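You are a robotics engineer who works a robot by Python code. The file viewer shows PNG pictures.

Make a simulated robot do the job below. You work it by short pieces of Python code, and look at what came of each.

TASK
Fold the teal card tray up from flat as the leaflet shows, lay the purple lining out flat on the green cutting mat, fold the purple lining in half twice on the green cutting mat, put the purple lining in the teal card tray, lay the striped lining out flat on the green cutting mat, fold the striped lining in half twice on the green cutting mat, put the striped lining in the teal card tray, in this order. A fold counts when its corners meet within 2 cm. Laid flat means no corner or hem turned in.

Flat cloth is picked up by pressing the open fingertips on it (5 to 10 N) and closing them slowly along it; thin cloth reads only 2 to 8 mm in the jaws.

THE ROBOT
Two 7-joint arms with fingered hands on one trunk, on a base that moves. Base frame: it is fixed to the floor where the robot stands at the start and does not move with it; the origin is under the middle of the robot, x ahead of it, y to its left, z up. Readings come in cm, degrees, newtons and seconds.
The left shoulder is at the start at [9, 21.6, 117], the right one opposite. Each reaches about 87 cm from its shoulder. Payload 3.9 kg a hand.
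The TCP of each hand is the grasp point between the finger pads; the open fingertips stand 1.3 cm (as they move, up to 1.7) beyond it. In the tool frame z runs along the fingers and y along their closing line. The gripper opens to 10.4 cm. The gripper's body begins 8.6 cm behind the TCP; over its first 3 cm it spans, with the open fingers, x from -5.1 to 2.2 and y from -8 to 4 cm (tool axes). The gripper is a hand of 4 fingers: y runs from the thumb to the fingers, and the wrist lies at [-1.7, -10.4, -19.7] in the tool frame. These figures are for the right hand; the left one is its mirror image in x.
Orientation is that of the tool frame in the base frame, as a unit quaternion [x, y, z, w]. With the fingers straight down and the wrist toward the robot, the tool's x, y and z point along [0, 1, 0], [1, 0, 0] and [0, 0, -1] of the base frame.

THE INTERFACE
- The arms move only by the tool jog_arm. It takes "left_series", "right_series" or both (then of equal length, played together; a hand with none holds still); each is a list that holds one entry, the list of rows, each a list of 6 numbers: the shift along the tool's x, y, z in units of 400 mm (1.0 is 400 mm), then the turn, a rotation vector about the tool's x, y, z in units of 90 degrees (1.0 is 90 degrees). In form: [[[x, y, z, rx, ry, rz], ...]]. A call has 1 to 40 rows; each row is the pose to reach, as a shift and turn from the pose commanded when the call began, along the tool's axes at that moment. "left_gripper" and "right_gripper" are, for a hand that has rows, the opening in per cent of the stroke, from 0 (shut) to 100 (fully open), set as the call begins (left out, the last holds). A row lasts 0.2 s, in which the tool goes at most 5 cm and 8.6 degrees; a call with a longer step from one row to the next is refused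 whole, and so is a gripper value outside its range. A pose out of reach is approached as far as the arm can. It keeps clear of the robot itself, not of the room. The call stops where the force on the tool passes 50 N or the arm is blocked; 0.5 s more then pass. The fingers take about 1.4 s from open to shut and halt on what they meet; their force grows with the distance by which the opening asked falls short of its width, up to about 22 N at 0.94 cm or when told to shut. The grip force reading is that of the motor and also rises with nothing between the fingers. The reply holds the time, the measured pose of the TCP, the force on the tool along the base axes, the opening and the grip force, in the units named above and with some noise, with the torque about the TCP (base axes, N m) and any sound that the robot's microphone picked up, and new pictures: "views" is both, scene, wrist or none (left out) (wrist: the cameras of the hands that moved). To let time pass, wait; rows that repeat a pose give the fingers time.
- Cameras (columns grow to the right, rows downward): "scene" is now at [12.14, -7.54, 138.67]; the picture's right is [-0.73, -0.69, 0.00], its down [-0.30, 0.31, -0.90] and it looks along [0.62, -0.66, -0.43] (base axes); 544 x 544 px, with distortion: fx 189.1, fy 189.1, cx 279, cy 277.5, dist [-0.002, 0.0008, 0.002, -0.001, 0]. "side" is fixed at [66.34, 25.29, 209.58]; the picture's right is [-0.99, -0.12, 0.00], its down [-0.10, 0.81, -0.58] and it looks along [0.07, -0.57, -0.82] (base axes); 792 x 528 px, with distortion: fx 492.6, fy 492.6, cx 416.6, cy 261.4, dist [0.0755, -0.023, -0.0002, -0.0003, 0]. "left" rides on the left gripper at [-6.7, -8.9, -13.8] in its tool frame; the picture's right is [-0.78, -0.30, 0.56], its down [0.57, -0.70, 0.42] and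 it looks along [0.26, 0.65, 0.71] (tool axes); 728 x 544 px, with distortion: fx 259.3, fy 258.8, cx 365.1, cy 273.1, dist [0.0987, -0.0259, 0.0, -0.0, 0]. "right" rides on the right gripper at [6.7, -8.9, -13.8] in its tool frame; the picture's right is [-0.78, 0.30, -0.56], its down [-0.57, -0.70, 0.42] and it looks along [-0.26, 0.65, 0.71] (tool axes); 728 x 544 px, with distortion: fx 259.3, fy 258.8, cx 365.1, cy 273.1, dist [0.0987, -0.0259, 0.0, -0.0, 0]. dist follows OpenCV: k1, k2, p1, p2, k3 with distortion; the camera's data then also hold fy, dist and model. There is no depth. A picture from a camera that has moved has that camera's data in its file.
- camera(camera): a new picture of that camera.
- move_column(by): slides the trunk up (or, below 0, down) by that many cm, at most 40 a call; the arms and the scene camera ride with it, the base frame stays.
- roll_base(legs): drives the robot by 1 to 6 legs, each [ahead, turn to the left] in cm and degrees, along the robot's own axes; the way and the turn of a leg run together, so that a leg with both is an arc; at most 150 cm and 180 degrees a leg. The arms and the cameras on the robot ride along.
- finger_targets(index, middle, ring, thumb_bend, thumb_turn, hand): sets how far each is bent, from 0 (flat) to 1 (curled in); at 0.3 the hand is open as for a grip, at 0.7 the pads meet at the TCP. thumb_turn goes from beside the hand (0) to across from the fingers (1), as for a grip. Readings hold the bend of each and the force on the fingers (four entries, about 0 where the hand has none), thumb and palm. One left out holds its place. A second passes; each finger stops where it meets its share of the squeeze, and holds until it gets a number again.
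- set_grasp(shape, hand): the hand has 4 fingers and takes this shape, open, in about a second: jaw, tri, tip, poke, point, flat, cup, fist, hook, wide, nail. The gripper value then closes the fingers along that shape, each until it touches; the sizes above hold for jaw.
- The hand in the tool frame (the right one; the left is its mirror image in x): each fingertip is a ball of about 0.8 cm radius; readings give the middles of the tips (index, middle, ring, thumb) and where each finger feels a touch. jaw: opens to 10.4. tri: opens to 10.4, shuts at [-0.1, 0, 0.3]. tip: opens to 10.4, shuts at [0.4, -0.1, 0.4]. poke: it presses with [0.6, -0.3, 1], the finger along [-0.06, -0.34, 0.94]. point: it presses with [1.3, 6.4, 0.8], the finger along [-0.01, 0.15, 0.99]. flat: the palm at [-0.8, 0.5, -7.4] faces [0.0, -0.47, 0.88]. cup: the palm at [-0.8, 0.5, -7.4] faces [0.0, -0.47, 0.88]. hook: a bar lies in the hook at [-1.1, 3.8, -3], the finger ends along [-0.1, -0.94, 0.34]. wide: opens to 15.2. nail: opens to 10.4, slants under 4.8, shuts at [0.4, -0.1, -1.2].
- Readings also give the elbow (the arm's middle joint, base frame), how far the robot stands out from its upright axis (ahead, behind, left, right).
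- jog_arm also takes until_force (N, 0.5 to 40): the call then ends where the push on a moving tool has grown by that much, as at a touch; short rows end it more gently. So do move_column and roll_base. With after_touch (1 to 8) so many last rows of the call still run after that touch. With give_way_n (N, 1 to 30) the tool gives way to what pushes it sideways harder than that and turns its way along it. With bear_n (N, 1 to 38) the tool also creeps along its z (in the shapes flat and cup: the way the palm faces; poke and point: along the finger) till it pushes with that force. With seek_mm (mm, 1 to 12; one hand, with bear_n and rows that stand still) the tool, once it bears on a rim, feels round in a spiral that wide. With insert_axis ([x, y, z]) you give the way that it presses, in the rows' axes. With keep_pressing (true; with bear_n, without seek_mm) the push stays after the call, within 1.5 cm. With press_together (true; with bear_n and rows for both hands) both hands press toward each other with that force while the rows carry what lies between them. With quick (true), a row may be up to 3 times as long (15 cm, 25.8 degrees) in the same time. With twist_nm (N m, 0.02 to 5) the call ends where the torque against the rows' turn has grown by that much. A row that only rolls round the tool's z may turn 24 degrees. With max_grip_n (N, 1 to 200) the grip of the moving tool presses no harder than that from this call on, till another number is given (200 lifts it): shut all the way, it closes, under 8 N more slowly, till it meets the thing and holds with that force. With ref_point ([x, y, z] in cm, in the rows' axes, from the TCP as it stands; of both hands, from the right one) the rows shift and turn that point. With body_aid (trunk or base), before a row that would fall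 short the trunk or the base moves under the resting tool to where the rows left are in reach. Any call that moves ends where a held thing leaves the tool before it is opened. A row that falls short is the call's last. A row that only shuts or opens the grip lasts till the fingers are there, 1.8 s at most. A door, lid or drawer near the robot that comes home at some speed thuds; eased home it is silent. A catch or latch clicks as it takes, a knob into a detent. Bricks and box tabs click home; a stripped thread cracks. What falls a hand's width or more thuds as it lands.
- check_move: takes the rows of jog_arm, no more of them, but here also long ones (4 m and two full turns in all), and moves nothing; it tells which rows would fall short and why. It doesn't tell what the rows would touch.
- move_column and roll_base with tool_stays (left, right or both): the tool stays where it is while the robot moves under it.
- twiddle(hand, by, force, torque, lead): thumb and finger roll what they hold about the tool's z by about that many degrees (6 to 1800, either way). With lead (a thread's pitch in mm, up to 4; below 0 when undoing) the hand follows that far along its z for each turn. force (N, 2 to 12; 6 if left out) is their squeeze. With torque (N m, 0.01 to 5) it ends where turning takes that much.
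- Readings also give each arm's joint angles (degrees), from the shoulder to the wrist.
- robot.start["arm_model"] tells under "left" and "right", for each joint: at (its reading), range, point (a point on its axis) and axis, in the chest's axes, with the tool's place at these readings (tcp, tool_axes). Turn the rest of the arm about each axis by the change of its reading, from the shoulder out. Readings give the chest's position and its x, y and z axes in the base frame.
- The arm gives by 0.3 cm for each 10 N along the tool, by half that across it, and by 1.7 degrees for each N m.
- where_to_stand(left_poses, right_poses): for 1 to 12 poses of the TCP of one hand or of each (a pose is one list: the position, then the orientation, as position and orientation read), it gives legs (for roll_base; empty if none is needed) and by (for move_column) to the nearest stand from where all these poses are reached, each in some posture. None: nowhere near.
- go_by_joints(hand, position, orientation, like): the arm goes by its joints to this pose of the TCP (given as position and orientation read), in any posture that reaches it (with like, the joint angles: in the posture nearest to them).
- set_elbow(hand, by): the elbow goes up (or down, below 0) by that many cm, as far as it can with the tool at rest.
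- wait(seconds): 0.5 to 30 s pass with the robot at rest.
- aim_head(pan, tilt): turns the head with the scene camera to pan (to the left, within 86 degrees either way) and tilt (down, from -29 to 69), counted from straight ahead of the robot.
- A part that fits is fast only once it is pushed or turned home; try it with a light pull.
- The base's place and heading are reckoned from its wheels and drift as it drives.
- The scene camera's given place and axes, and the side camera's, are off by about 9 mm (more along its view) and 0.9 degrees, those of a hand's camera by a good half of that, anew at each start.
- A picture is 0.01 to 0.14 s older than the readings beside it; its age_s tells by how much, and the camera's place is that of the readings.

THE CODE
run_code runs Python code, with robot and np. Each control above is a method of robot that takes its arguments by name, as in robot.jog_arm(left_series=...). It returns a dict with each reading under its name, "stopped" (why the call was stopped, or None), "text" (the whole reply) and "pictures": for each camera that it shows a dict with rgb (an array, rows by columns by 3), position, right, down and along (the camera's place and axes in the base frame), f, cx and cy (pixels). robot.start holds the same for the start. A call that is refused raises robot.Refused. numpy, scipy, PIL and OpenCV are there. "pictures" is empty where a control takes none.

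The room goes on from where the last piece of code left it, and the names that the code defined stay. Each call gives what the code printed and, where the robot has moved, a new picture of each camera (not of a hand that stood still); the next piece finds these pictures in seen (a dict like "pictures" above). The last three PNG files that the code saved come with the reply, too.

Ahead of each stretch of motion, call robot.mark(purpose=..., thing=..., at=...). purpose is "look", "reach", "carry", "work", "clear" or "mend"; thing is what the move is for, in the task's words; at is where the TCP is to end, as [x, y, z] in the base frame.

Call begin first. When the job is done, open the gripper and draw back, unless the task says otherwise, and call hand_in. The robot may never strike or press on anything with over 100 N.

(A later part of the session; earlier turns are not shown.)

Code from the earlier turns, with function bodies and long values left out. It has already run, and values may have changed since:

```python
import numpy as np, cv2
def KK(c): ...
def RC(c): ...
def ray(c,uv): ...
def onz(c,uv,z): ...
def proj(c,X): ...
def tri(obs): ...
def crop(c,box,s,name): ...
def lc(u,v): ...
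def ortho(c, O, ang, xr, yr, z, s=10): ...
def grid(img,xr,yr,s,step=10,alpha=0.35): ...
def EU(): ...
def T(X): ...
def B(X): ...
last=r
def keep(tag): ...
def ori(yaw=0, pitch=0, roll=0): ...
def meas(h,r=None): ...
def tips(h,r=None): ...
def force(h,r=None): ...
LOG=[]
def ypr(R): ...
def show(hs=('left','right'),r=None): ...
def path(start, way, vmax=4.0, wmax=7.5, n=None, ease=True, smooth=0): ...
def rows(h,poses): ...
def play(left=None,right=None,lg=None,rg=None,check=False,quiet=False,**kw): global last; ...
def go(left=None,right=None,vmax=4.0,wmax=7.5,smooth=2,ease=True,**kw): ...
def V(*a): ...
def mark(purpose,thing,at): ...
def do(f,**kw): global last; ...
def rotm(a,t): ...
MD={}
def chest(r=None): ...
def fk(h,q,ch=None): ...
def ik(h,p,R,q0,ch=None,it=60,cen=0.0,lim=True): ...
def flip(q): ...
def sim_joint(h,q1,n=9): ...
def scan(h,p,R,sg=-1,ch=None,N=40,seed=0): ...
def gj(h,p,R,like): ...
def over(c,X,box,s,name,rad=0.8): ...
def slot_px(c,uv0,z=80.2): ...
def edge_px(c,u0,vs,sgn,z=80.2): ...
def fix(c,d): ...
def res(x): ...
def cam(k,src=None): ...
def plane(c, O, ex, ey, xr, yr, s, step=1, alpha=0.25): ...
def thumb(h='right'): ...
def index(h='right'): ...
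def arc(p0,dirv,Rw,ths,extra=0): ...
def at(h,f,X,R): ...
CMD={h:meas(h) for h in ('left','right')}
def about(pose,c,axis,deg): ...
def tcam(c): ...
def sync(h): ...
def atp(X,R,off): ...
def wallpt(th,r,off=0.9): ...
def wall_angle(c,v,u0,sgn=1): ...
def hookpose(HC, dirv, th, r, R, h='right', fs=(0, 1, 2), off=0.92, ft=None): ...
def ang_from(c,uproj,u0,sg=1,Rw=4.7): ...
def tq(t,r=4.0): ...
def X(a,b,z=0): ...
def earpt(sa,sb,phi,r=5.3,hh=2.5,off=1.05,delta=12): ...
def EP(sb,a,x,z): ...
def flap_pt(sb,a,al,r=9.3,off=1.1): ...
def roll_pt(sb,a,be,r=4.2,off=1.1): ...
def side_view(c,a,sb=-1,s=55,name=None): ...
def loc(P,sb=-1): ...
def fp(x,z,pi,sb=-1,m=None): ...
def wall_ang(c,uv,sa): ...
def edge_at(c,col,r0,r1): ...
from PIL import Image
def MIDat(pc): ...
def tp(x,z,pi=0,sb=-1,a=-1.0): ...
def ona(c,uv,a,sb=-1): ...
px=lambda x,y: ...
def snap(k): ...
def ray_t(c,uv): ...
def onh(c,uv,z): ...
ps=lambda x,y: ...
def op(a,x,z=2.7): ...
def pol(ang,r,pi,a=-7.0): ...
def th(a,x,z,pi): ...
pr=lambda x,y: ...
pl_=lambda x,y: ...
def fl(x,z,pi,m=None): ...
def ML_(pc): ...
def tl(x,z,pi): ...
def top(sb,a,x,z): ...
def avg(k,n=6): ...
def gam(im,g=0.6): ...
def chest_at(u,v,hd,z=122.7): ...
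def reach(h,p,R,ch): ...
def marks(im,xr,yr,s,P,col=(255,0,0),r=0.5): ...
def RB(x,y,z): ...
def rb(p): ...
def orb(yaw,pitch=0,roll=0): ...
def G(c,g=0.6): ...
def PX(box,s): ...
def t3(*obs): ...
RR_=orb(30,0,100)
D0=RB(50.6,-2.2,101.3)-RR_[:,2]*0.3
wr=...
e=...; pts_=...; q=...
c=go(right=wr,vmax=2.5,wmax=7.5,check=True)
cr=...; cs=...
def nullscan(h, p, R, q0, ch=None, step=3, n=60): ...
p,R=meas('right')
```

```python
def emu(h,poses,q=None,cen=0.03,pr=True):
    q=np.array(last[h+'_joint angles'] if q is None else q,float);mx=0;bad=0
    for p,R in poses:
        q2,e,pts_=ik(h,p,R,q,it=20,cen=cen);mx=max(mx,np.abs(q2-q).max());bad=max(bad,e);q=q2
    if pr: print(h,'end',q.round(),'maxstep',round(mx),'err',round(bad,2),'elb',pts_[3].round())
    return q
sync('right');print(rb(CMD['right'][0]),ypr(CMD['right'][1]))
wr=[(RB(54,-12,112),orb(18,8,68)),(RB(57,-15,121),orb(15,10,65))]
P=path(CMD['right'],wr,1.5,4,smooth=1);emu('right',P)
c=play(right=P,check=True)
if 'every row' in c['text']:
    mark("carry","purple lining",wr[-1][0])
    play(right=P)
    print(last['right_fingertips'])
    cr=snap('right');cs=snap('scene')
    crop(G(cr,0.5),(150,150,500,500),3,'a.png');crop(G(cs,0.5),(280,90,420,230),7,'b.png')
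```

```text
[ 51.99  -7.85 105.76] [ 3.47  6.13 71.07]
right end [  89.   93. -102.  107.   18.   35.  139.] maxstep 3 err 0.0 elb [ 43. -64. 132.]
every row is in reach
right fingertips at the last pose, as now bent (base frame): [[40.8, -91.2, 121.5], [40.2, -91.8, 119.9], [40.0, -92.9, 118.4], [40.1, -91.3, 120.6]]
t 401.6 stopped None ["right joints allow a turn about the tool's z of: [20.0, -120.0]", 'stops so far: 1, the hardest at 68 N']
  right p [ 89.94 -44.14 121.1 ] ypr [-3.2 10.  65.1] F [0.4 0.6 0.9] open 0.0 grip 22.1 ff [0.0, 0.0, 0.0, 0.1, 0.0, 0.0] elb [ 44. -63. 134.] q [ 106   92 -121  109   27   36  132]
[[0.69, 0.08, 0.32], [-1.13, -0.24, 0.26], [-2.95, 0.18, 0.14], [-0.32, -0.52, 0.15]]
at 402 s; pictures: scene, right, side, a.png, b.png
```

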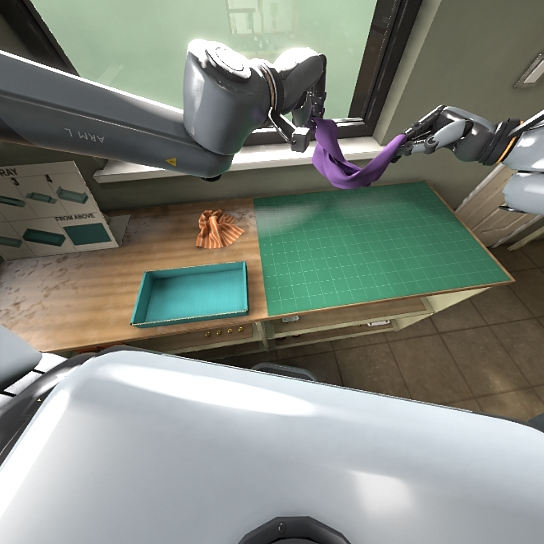

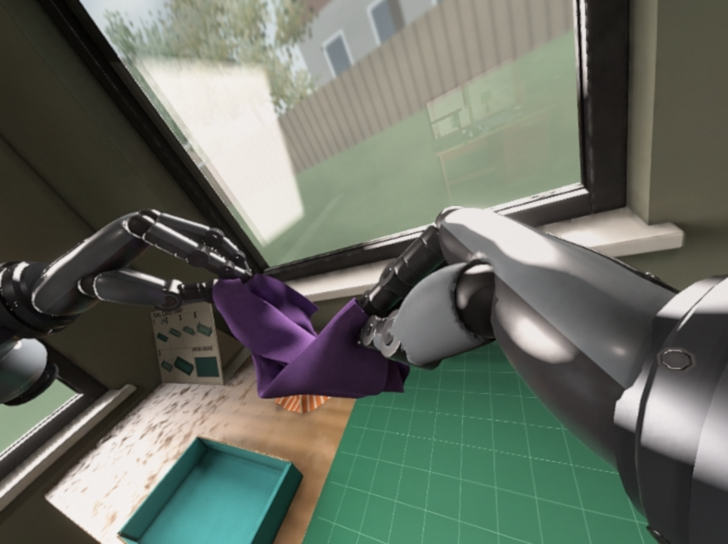

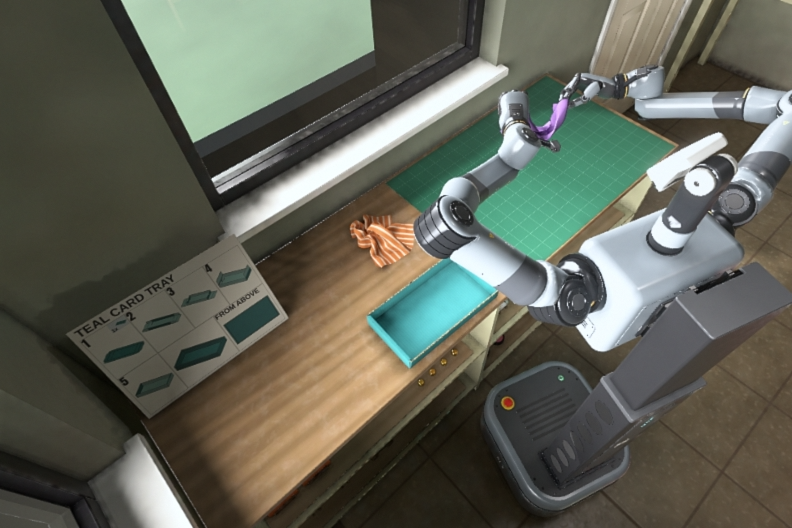

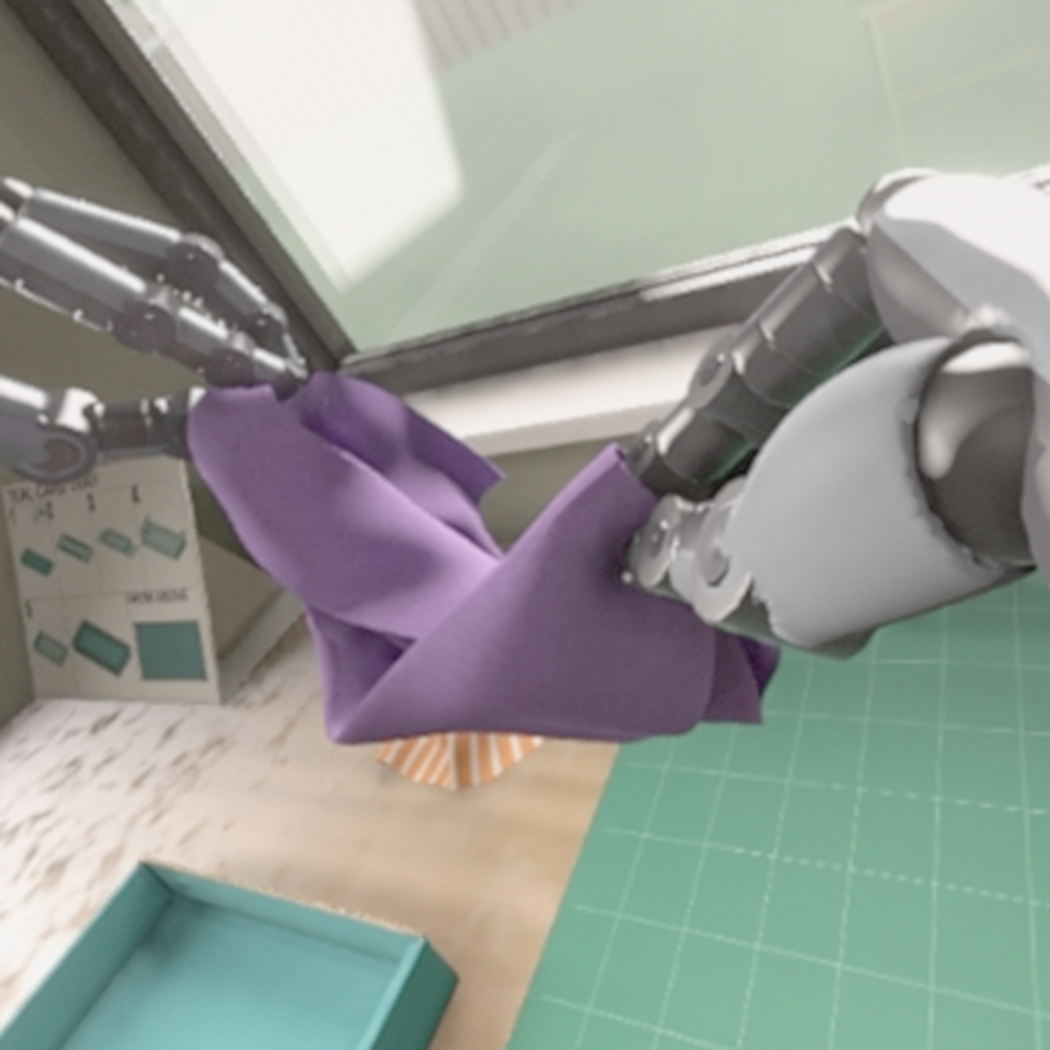

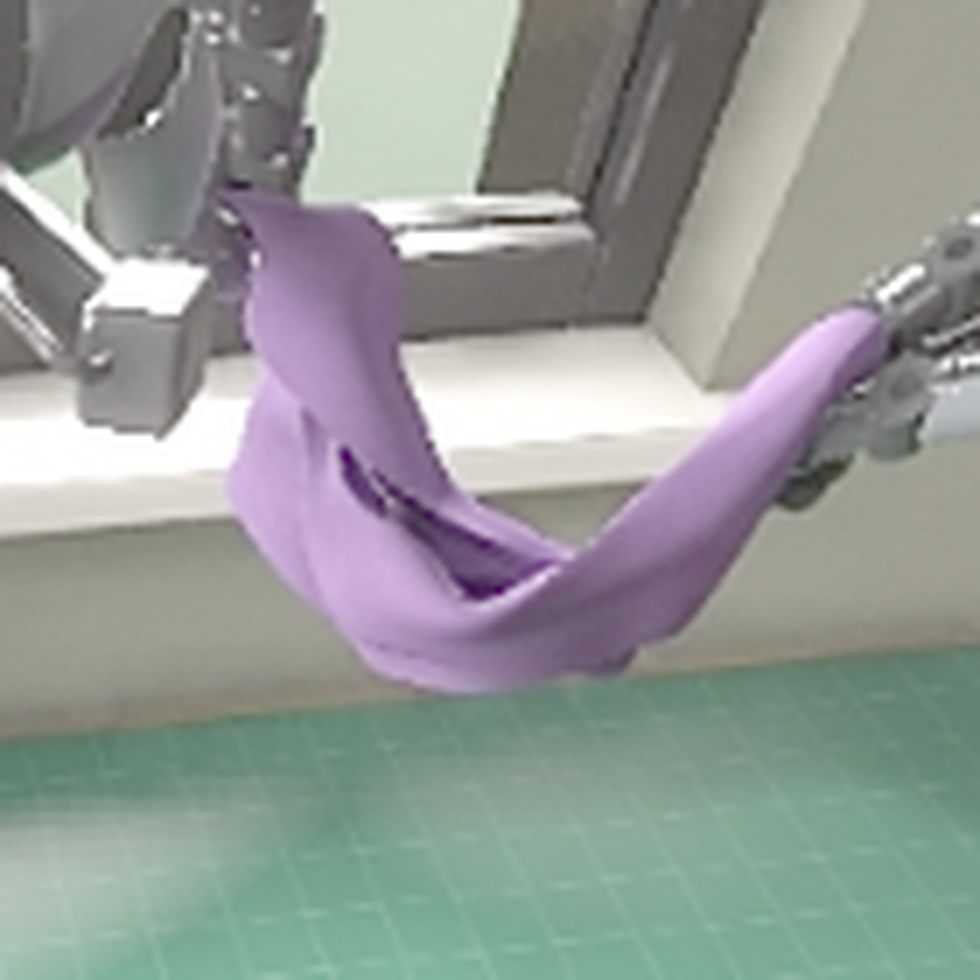

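```python
sync('left');p,R=CMD['left']
e=(RB(54,13,126),orb(-20,40))
P=[(p,R)]*2+path(CMD['left'],[e],2.5,5)
c=play(left=P,check=True)
if 'every row' in c['text']:
    mark("clear","purple lining",e[0])
    play(left=P,lg=45)
    do('wait',seconds=1.0)
    cr=snap('right');cs=snap('scene');cl=snap('left')
    Image.fromarray(G(cr,0.5)['rgb']).save('a.png');crop(G(cs,0.5),(330,110,450,270),7,'b.png');crop(G(cl,0.55),(380,200,728,544),3,'c.png')
```

```text
every row is in reach
left fingertips at the last pose, as now bent (base frame): [[61.9, -75.0, 125.9], [63.7, -74.7, 125.8], [65.4, -74.0, 126.1], [62.4, -73.7, 124.9]]
t 405.6 stopped None ["left joints allow a turn about the tool's z of: [20.0, -100.0]", 'stops so far: 1, the hardest at 68 N']
  left p [ 95.82 -16.81 126.13] ypr [-38.2  40.2  -0. ] F [-0.1  0.9  0. ] open 4.64 grip 0.1 ff [0.0, 0.1, 0.0, 0.0, 0.0, 0.0] elb [ 67.  29. 135.] q [-38 117  47 138  25 -32  95]
at 408 s; pictures: scene, left, side, a.png, b.png, c.png
```

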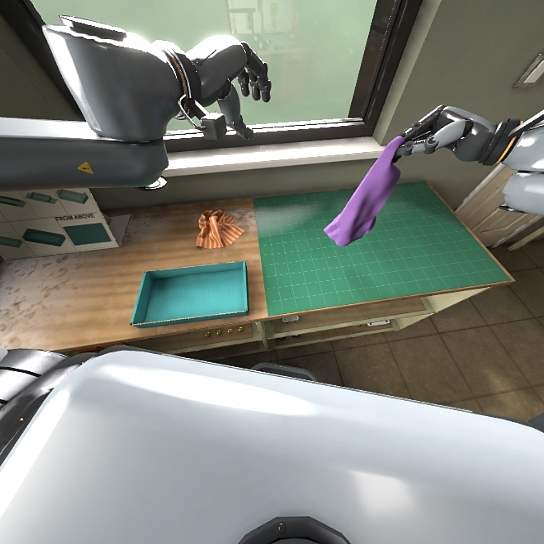

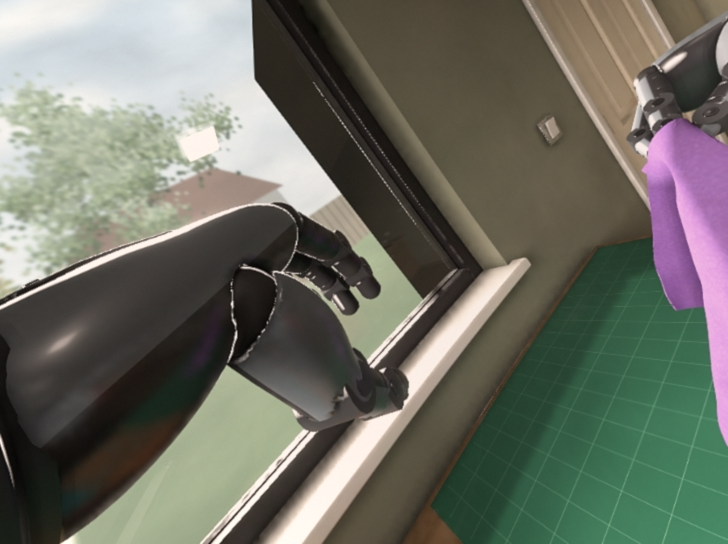

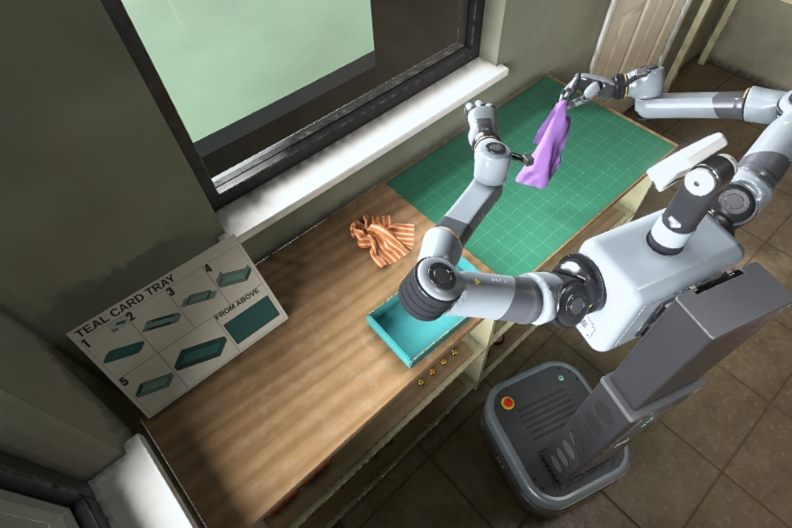

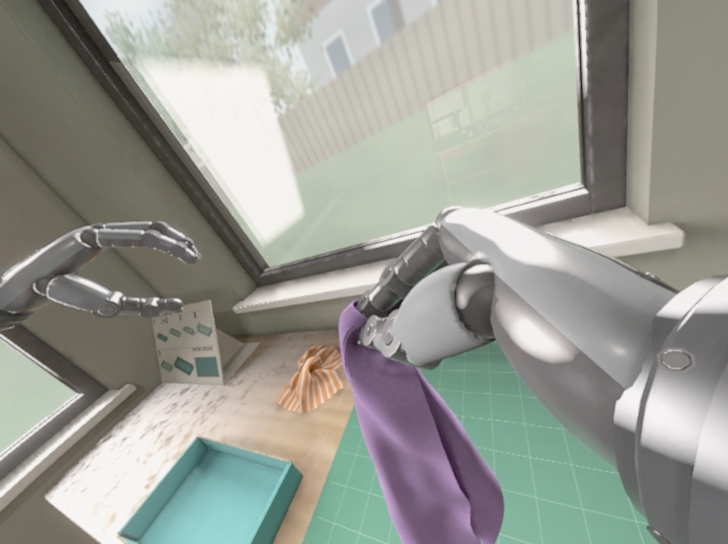

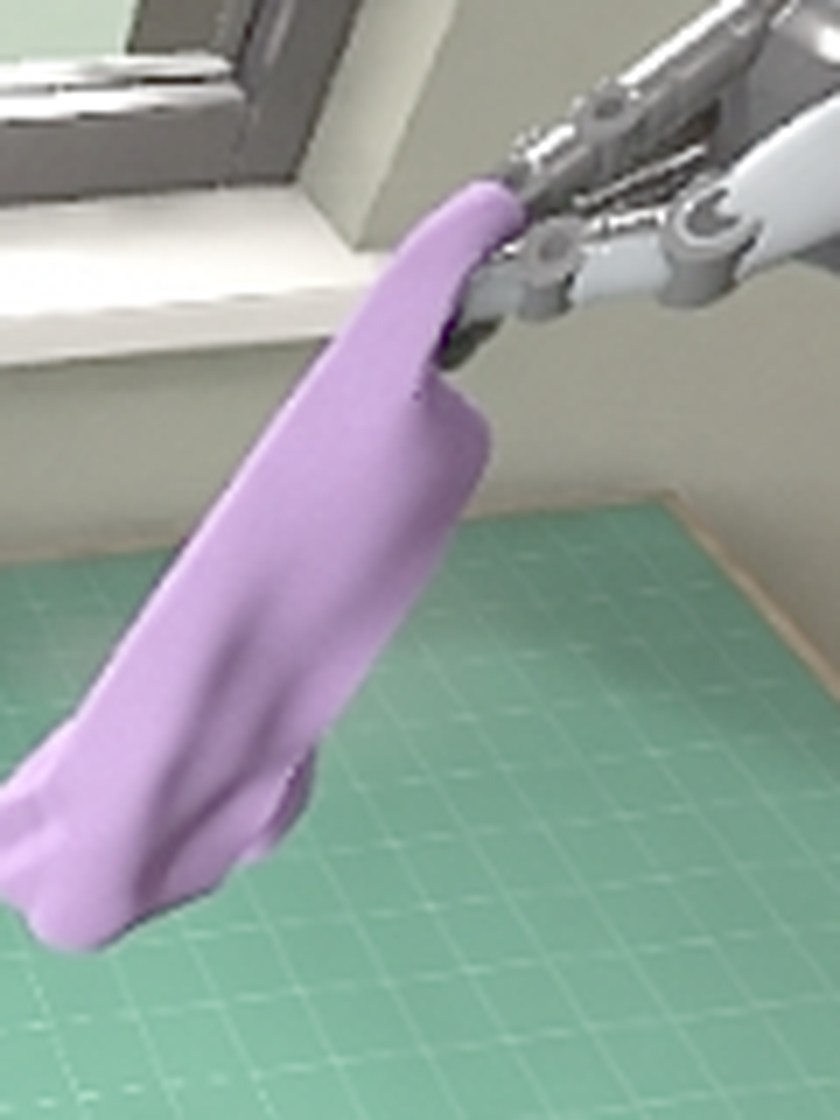

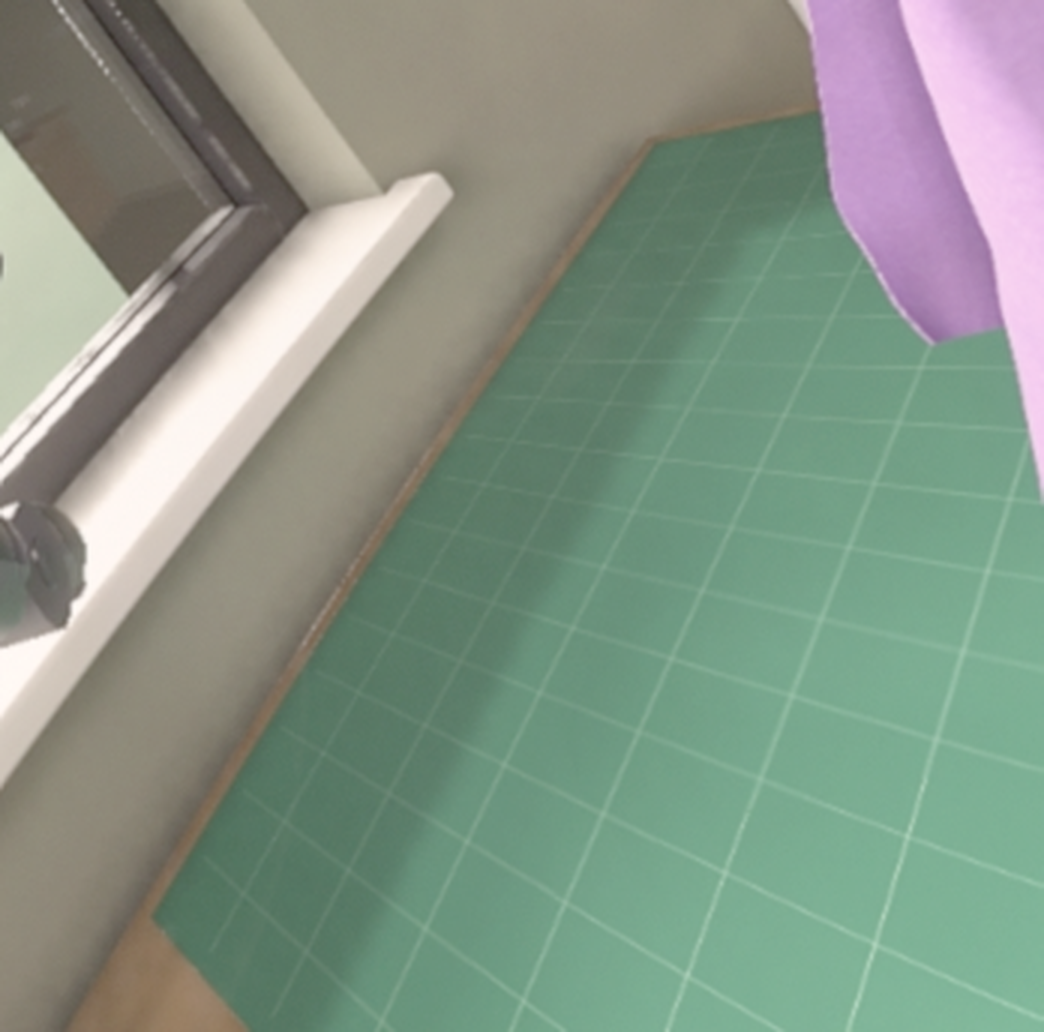

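```python
cs=avg('scene',3);cd=avg('side',3)
crop(G(cs,0.7),(315,125,415,255),8,'b.png');crop(G(cd,0.8),(505,85,595,195),9,'a.png')
q0=np.array(last['left_joint angles'],float)
tgt=(RB(56,4,100),orb(-10,5,-70))
for sg in (1,-1):
  for o in scan('left',*tgt,sg,N=24)[::3]:
    q1=o[1];P=[fk('left',q0+(q1-q0)*t) for t in np.linspace(0,1,9)]
    line=[CMD['left'][0]+(tgt[0]-CMD['left'][0])*t for t in np.linspace(0,1,9)]
    print(q1.round(),o[2].round(),round(o[3]),'dev',np.round(max(np.linalg.norm(a[0]-b) for a,b in zip(P,line)),1),'mid',rb(P[4][0]).round(),ypr(P[4][1]).round())
```

```text
[ 36.  65. -63. 105.   7.  13. 127.] [ 76.  24. 112.] 39 dev 19.0 mid [ 61.  26. 117.] [ -5.  29. -46.]
[ 40.  67. -69. 108.  26.  12. 111.] [ 77.  24. 114.] 36 dev 17.6 mid [ 60.  25. 116.] [ -8.  26. -44.]
[ 49.  70. -77. 113.  52.  12.  90.] [ 78.  24. 117.] 31 dev 15.5 mid [ 59.  23. 115.] [-11.  24. -44.]
[ 57.  72. -85. 114.  66.  14.  79.] [ 79.  23. 120.] 30 dev 14.1 mid [ 59.  22. 114.] [-14.  22. -45.]
[  9.   1.   2. 112.  63. -71.  23.] [62.  5. 94.] 24 dev 37.2 mid [ 56.  46. 112.] [ 15.  21. -32.]
[ 12. -14.  11. 111.  53. -82.  16.] [60. -2. 95.] 9 dev 41.9 mid [ 54.  50. 113.] [ 22.  22. -32.]
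[ 16. -22.  19. 110.  47. -88.  11.] [60. -6. 97.] 1 dev 44.9 mid [ 53.  53. 114.] [ 27.  24. -33.]
[ 13.  37. -19. 113.  84. -40.  33.] [ 68.  19. 100.] 31 dev 26.9 mid [ 58.  35. 113.] [ -0.  21. -34.]
[ 13.  39. -21. 113.  85. -38.  33.] [ 69.  20. 101.] 31 dev 26.4 mid [ 58.  35. 113.] [ -1.  21. -34.]
[ 27.  60. -41. 113. 106. -17.  29.] [ 74.  24. 110.] 31 dev 20.1 mid [ 59.  28. 113.] [-11.  20. -36.]
[ 41.  68. -54. 111. 137. -11.   7.] [ 77.  24. 115.] 27 dev 18.0 mid [ 58.  26. 112.] [-16.  18. -38.]
[  64.   71.  -81.  100. -159.  -18.  -47.] [ 80.  22. 122.] 5 dev 25.6 mid [ 60.  26. 131.] [-79. -20. 133.]
at 410 s; pictures: b.png, a.png
```

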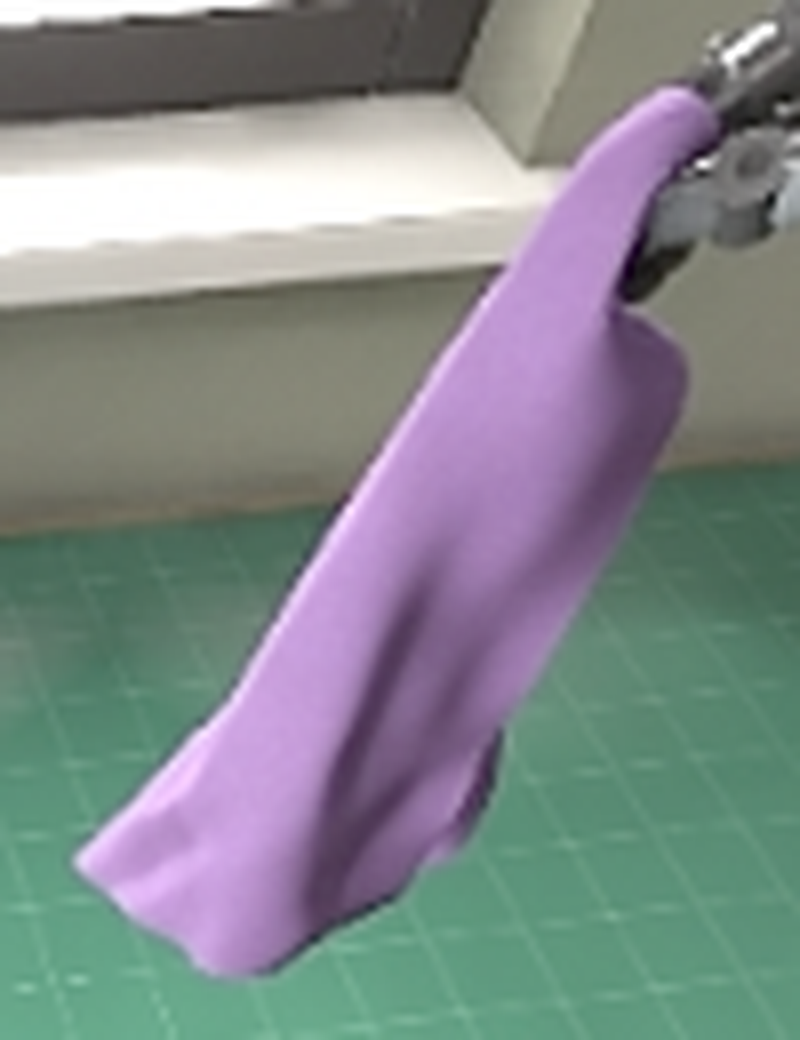

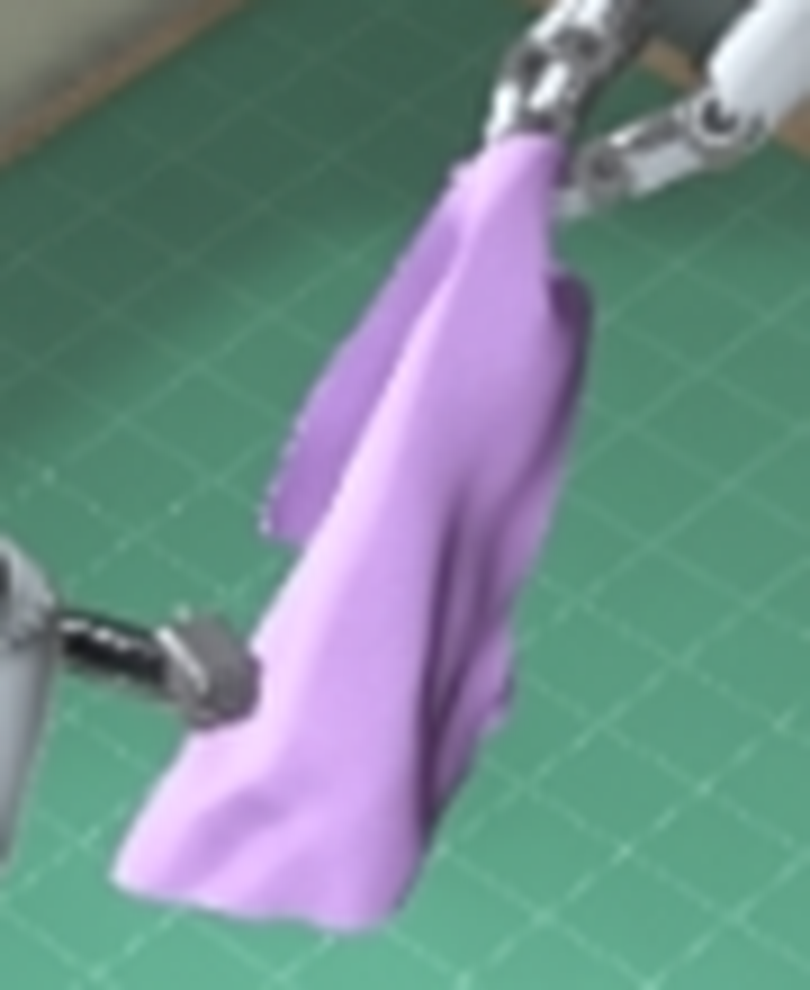

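```python
tgt=(RB(59,2,101),orb(-25,5,-70))
oo=scan('left',*tgt,1,N=24);b=min(oo,key=lambda o:abs(o[0]-114));print(b[1].round(),b[2].round(),b[3])
mark("reach","purple lining",tgt[0])
gj('left',*tgt,b[1])
cl=avg('left',3);Image.fromarray(G(cl,0.55)['rgb']).crop((300,0,728,400)).resize((1070,1000),Image.LANCZOS).save('a.png')
```

```text
[ 51.  55. -72.  82.  -5.  37. 142.] [ 80.  18. 114.] 29.808322802858612
t 413.6 stopped None ['stops so far: 1, the hardest at 68 N']
  left p [ 97.09 -28.78 100.79] ypr [-43.3   5.  -70. ] F [ 0.5  0.  -1.1] open 4.64 grip 0.2 ff [0.0, 0.0, 0.0, 0.1, 0.1, 0.0] elb [ 80.  18. 114.] q [ 51  55 -73  82  -5  37 142]
at 414 s; pictures: scene, left, side, a.png
```

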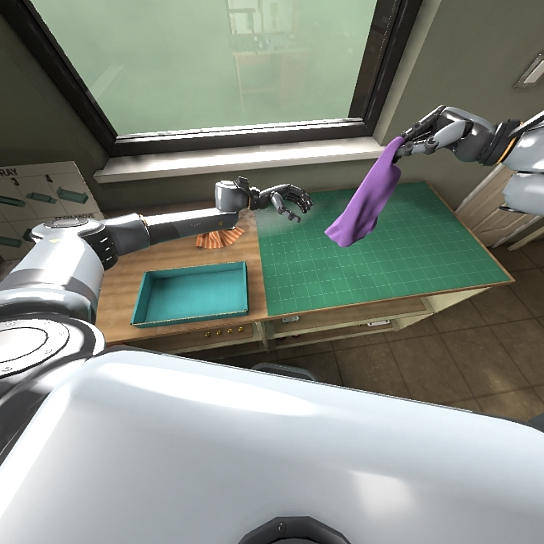

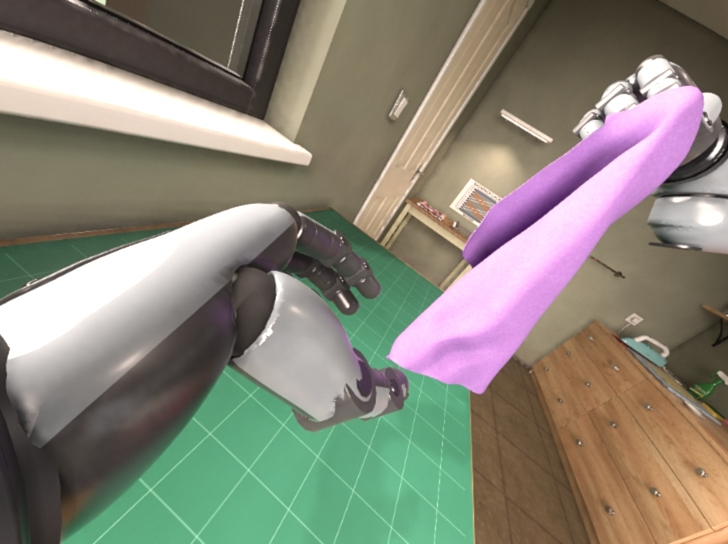

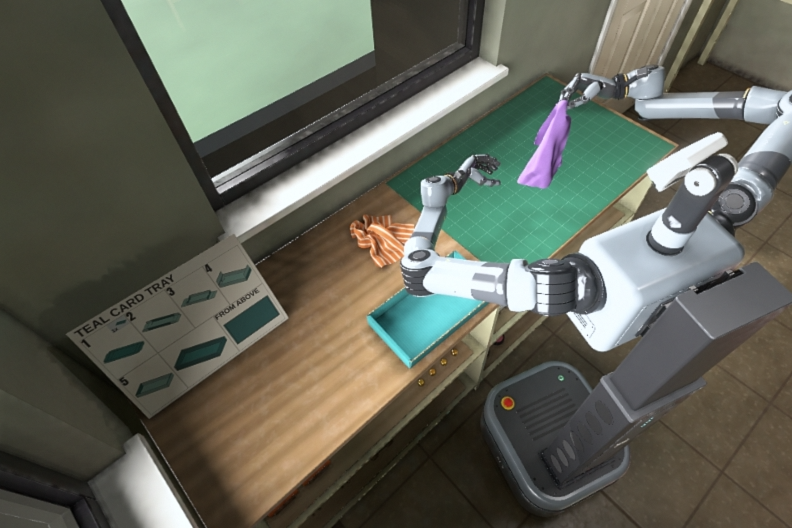

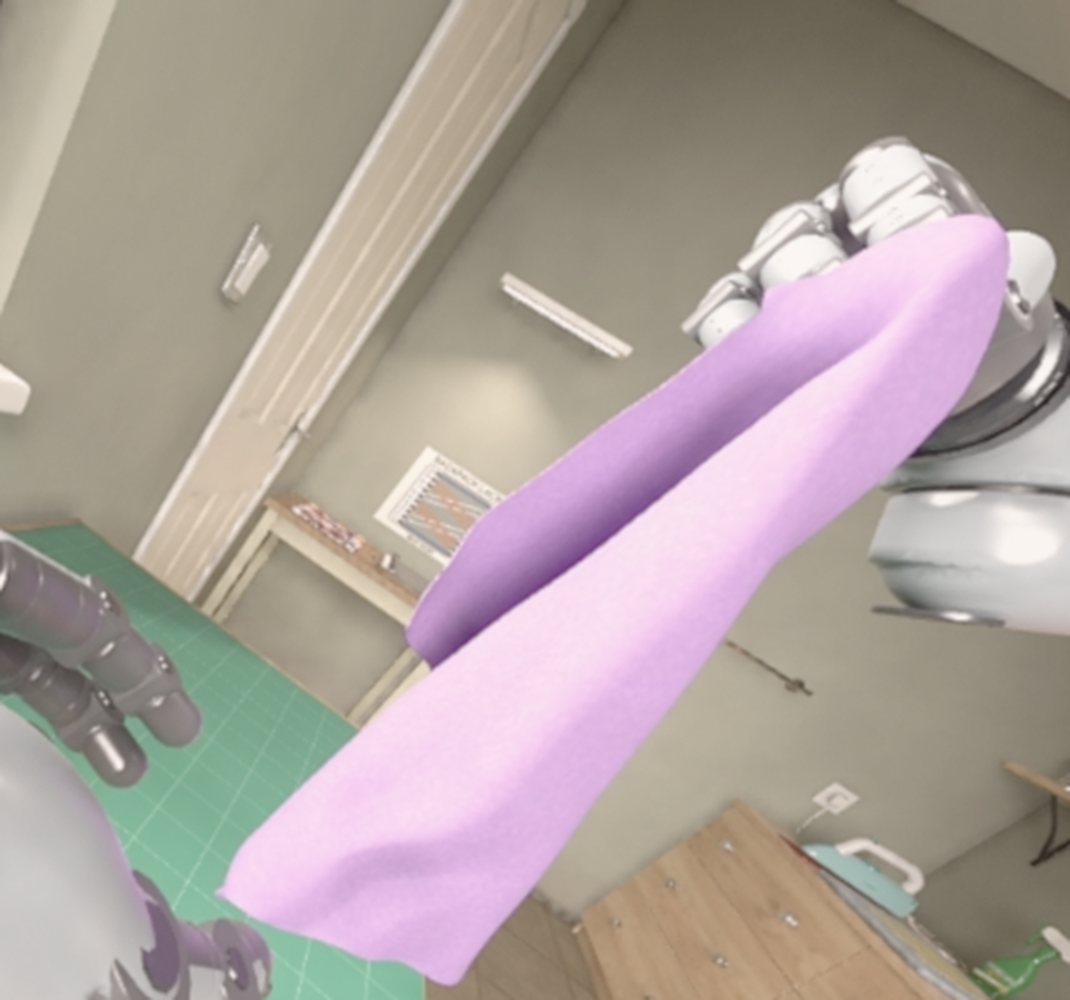

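```python
cs=avg('scene',3);cd=avg('side',2);cr=avg('right',2)
l_=PX((300,0),2.5);s_=PX((315,125),8);d_=PX((505,85),9)
PR_=meas('right')[0];print(rb(PR_))
for k,o in {'H':[(cl,l_(222,892)),(cs,s_(78,863))],'I':[(cl,l_(455,983)),(cs,s_(245,975))],'Hs':[(cl,l_(222,892)),(cd,d_(115,880))],'Is':[(cl,l_(455,983)),(cd,d_(350,928))],'Gs':[(cl,l_(408,635)),(cd,d_(268,530))]}.items():
    q,e=t3(*o);print(k,rb(q).round(1),e,'dist',np.linalg.norm(q-PR_).round(1))
crop(G(cl,0.9),(380,190,560,400),5,'a.png');crop(G(cr,0.55),(320,290,540,544),4,'b.png');crop(G(cd,0.9),(505,85,595,195),9,'c.png')
```

```text
[ 57.05 -14.93 121.02]
H [58.4 -6.4 94.1] [0.21, 0.21] dist 28.2
I [ 50.8 -12.1  96.3] [0.44, 0.44] dist 25.7
Hs [58.9 -7.3 94.4] [0.68, 0.68] dist 27.8
Is [ 51.2 -11.3  97.2] [0.9, 0.9] dist 24.8
Gs [ 61.6 -13.2 105.7] [0.96, 0.96] dist 16.0
at 414 s; pictures: a.png, b.png, c.png
```

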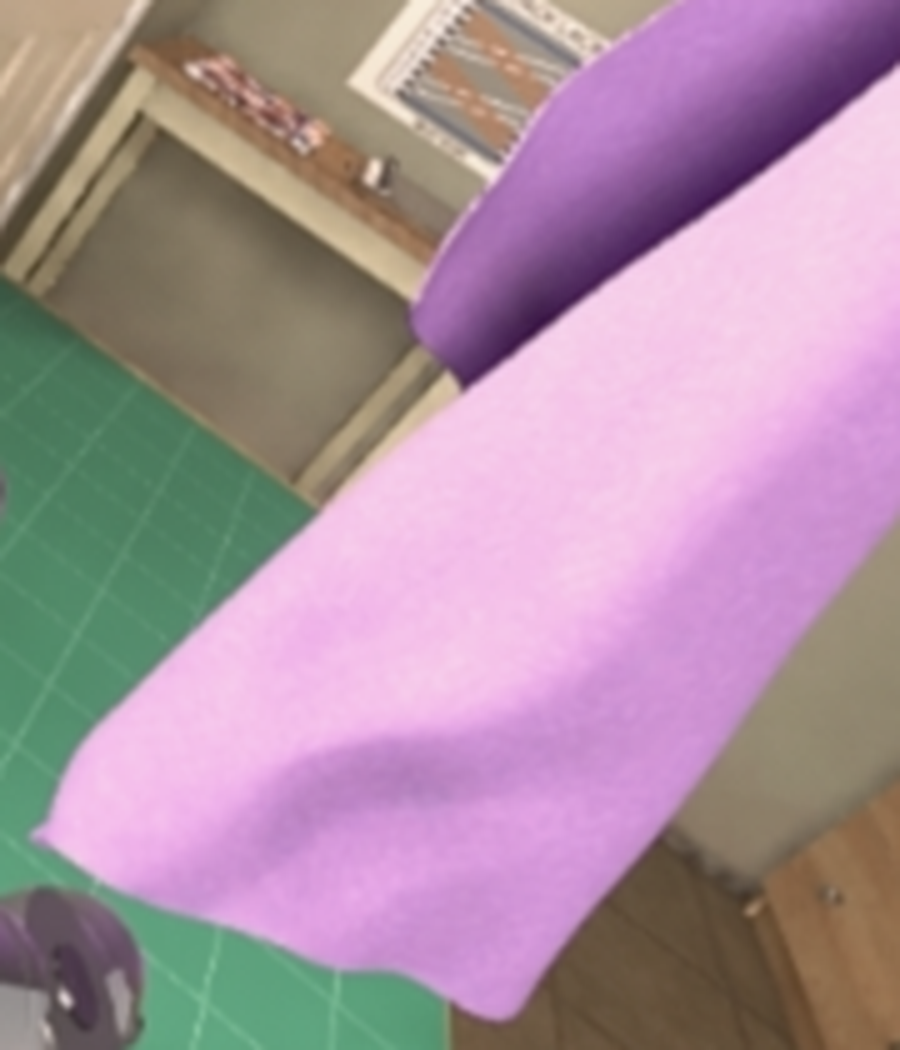

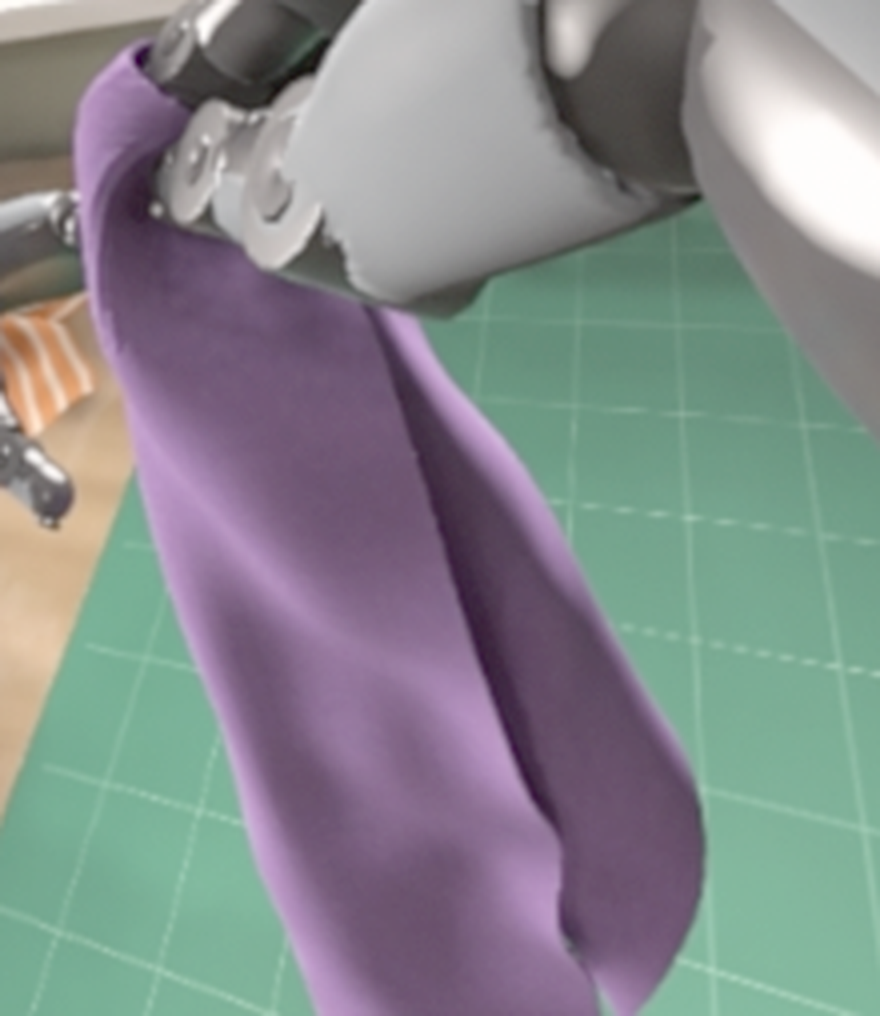

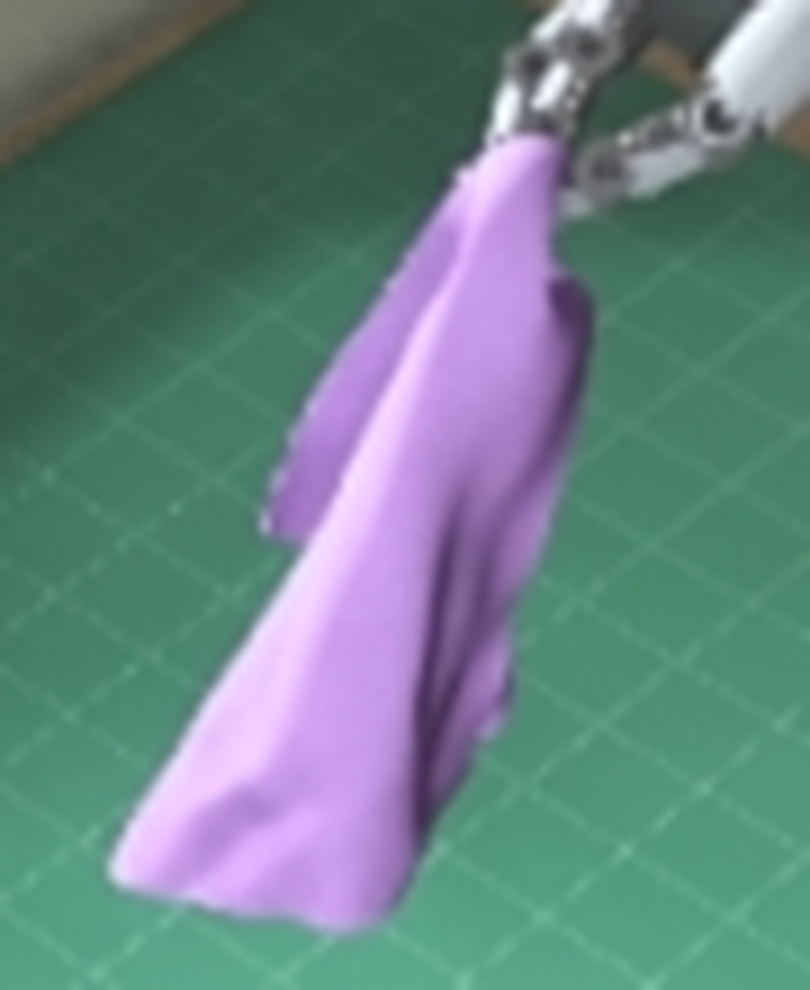

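```python
sync('left');RL_=orb(-28,3,-78);G0=RB(61.6,-13.2,105.7)
e=(G0-RL_[:,2]*6.5+V(0,0,0.3),RL_)
P=path(CMD['left'],[e],2,4);emu('left',P+[(G0,RL_)])
c=play(left=P+[(G0,RL_)],check=True)
if 'every row' in c['text']:
    mark("reach","purple lining",G0)
    cl0=cl;play(left=P,lg=25)
    cl=avg('left',3);crop(G(cl,0.8),(320,140,600,420),3.6,'a.png');cd=avg('side',2);crop(G(cd,0.9),(490,85,595,195),9,'c.png')
```

```text
left end [ 70.  36. -88.  71.  18.  33. 138.] maxstep 9 err 0.0 elb [ 84.   6. 116.]
every row is in reach
left fingertips at the last pose, as now bent (base frame): [[44.0, -97.8, 107.0], [44.4, -97.9, 104.9], [45.3, -97.9, 102.9], [43.9, -91.4, 105.7]]
t 415.8 stopped None ["left joints allow a turn about the tool's z of: [40.0, -30.0]", 'stops so far: 1, the hardest at 68 N']
  left p [ 99.36 -39.54 107.62] ypr [-46.    3.1 -77.8] F [ 0.3 -0.2 -1.1] open 2.54 grip 0.0 ff [0.0, 0.2, 0.0, 0.0, 0.0, 0.0] elb [ 84.   8. 115.] q [ 65  38 -77  62   1  43 151]
at 416 s; pictures: scene, left, side, a.png, c.png
```

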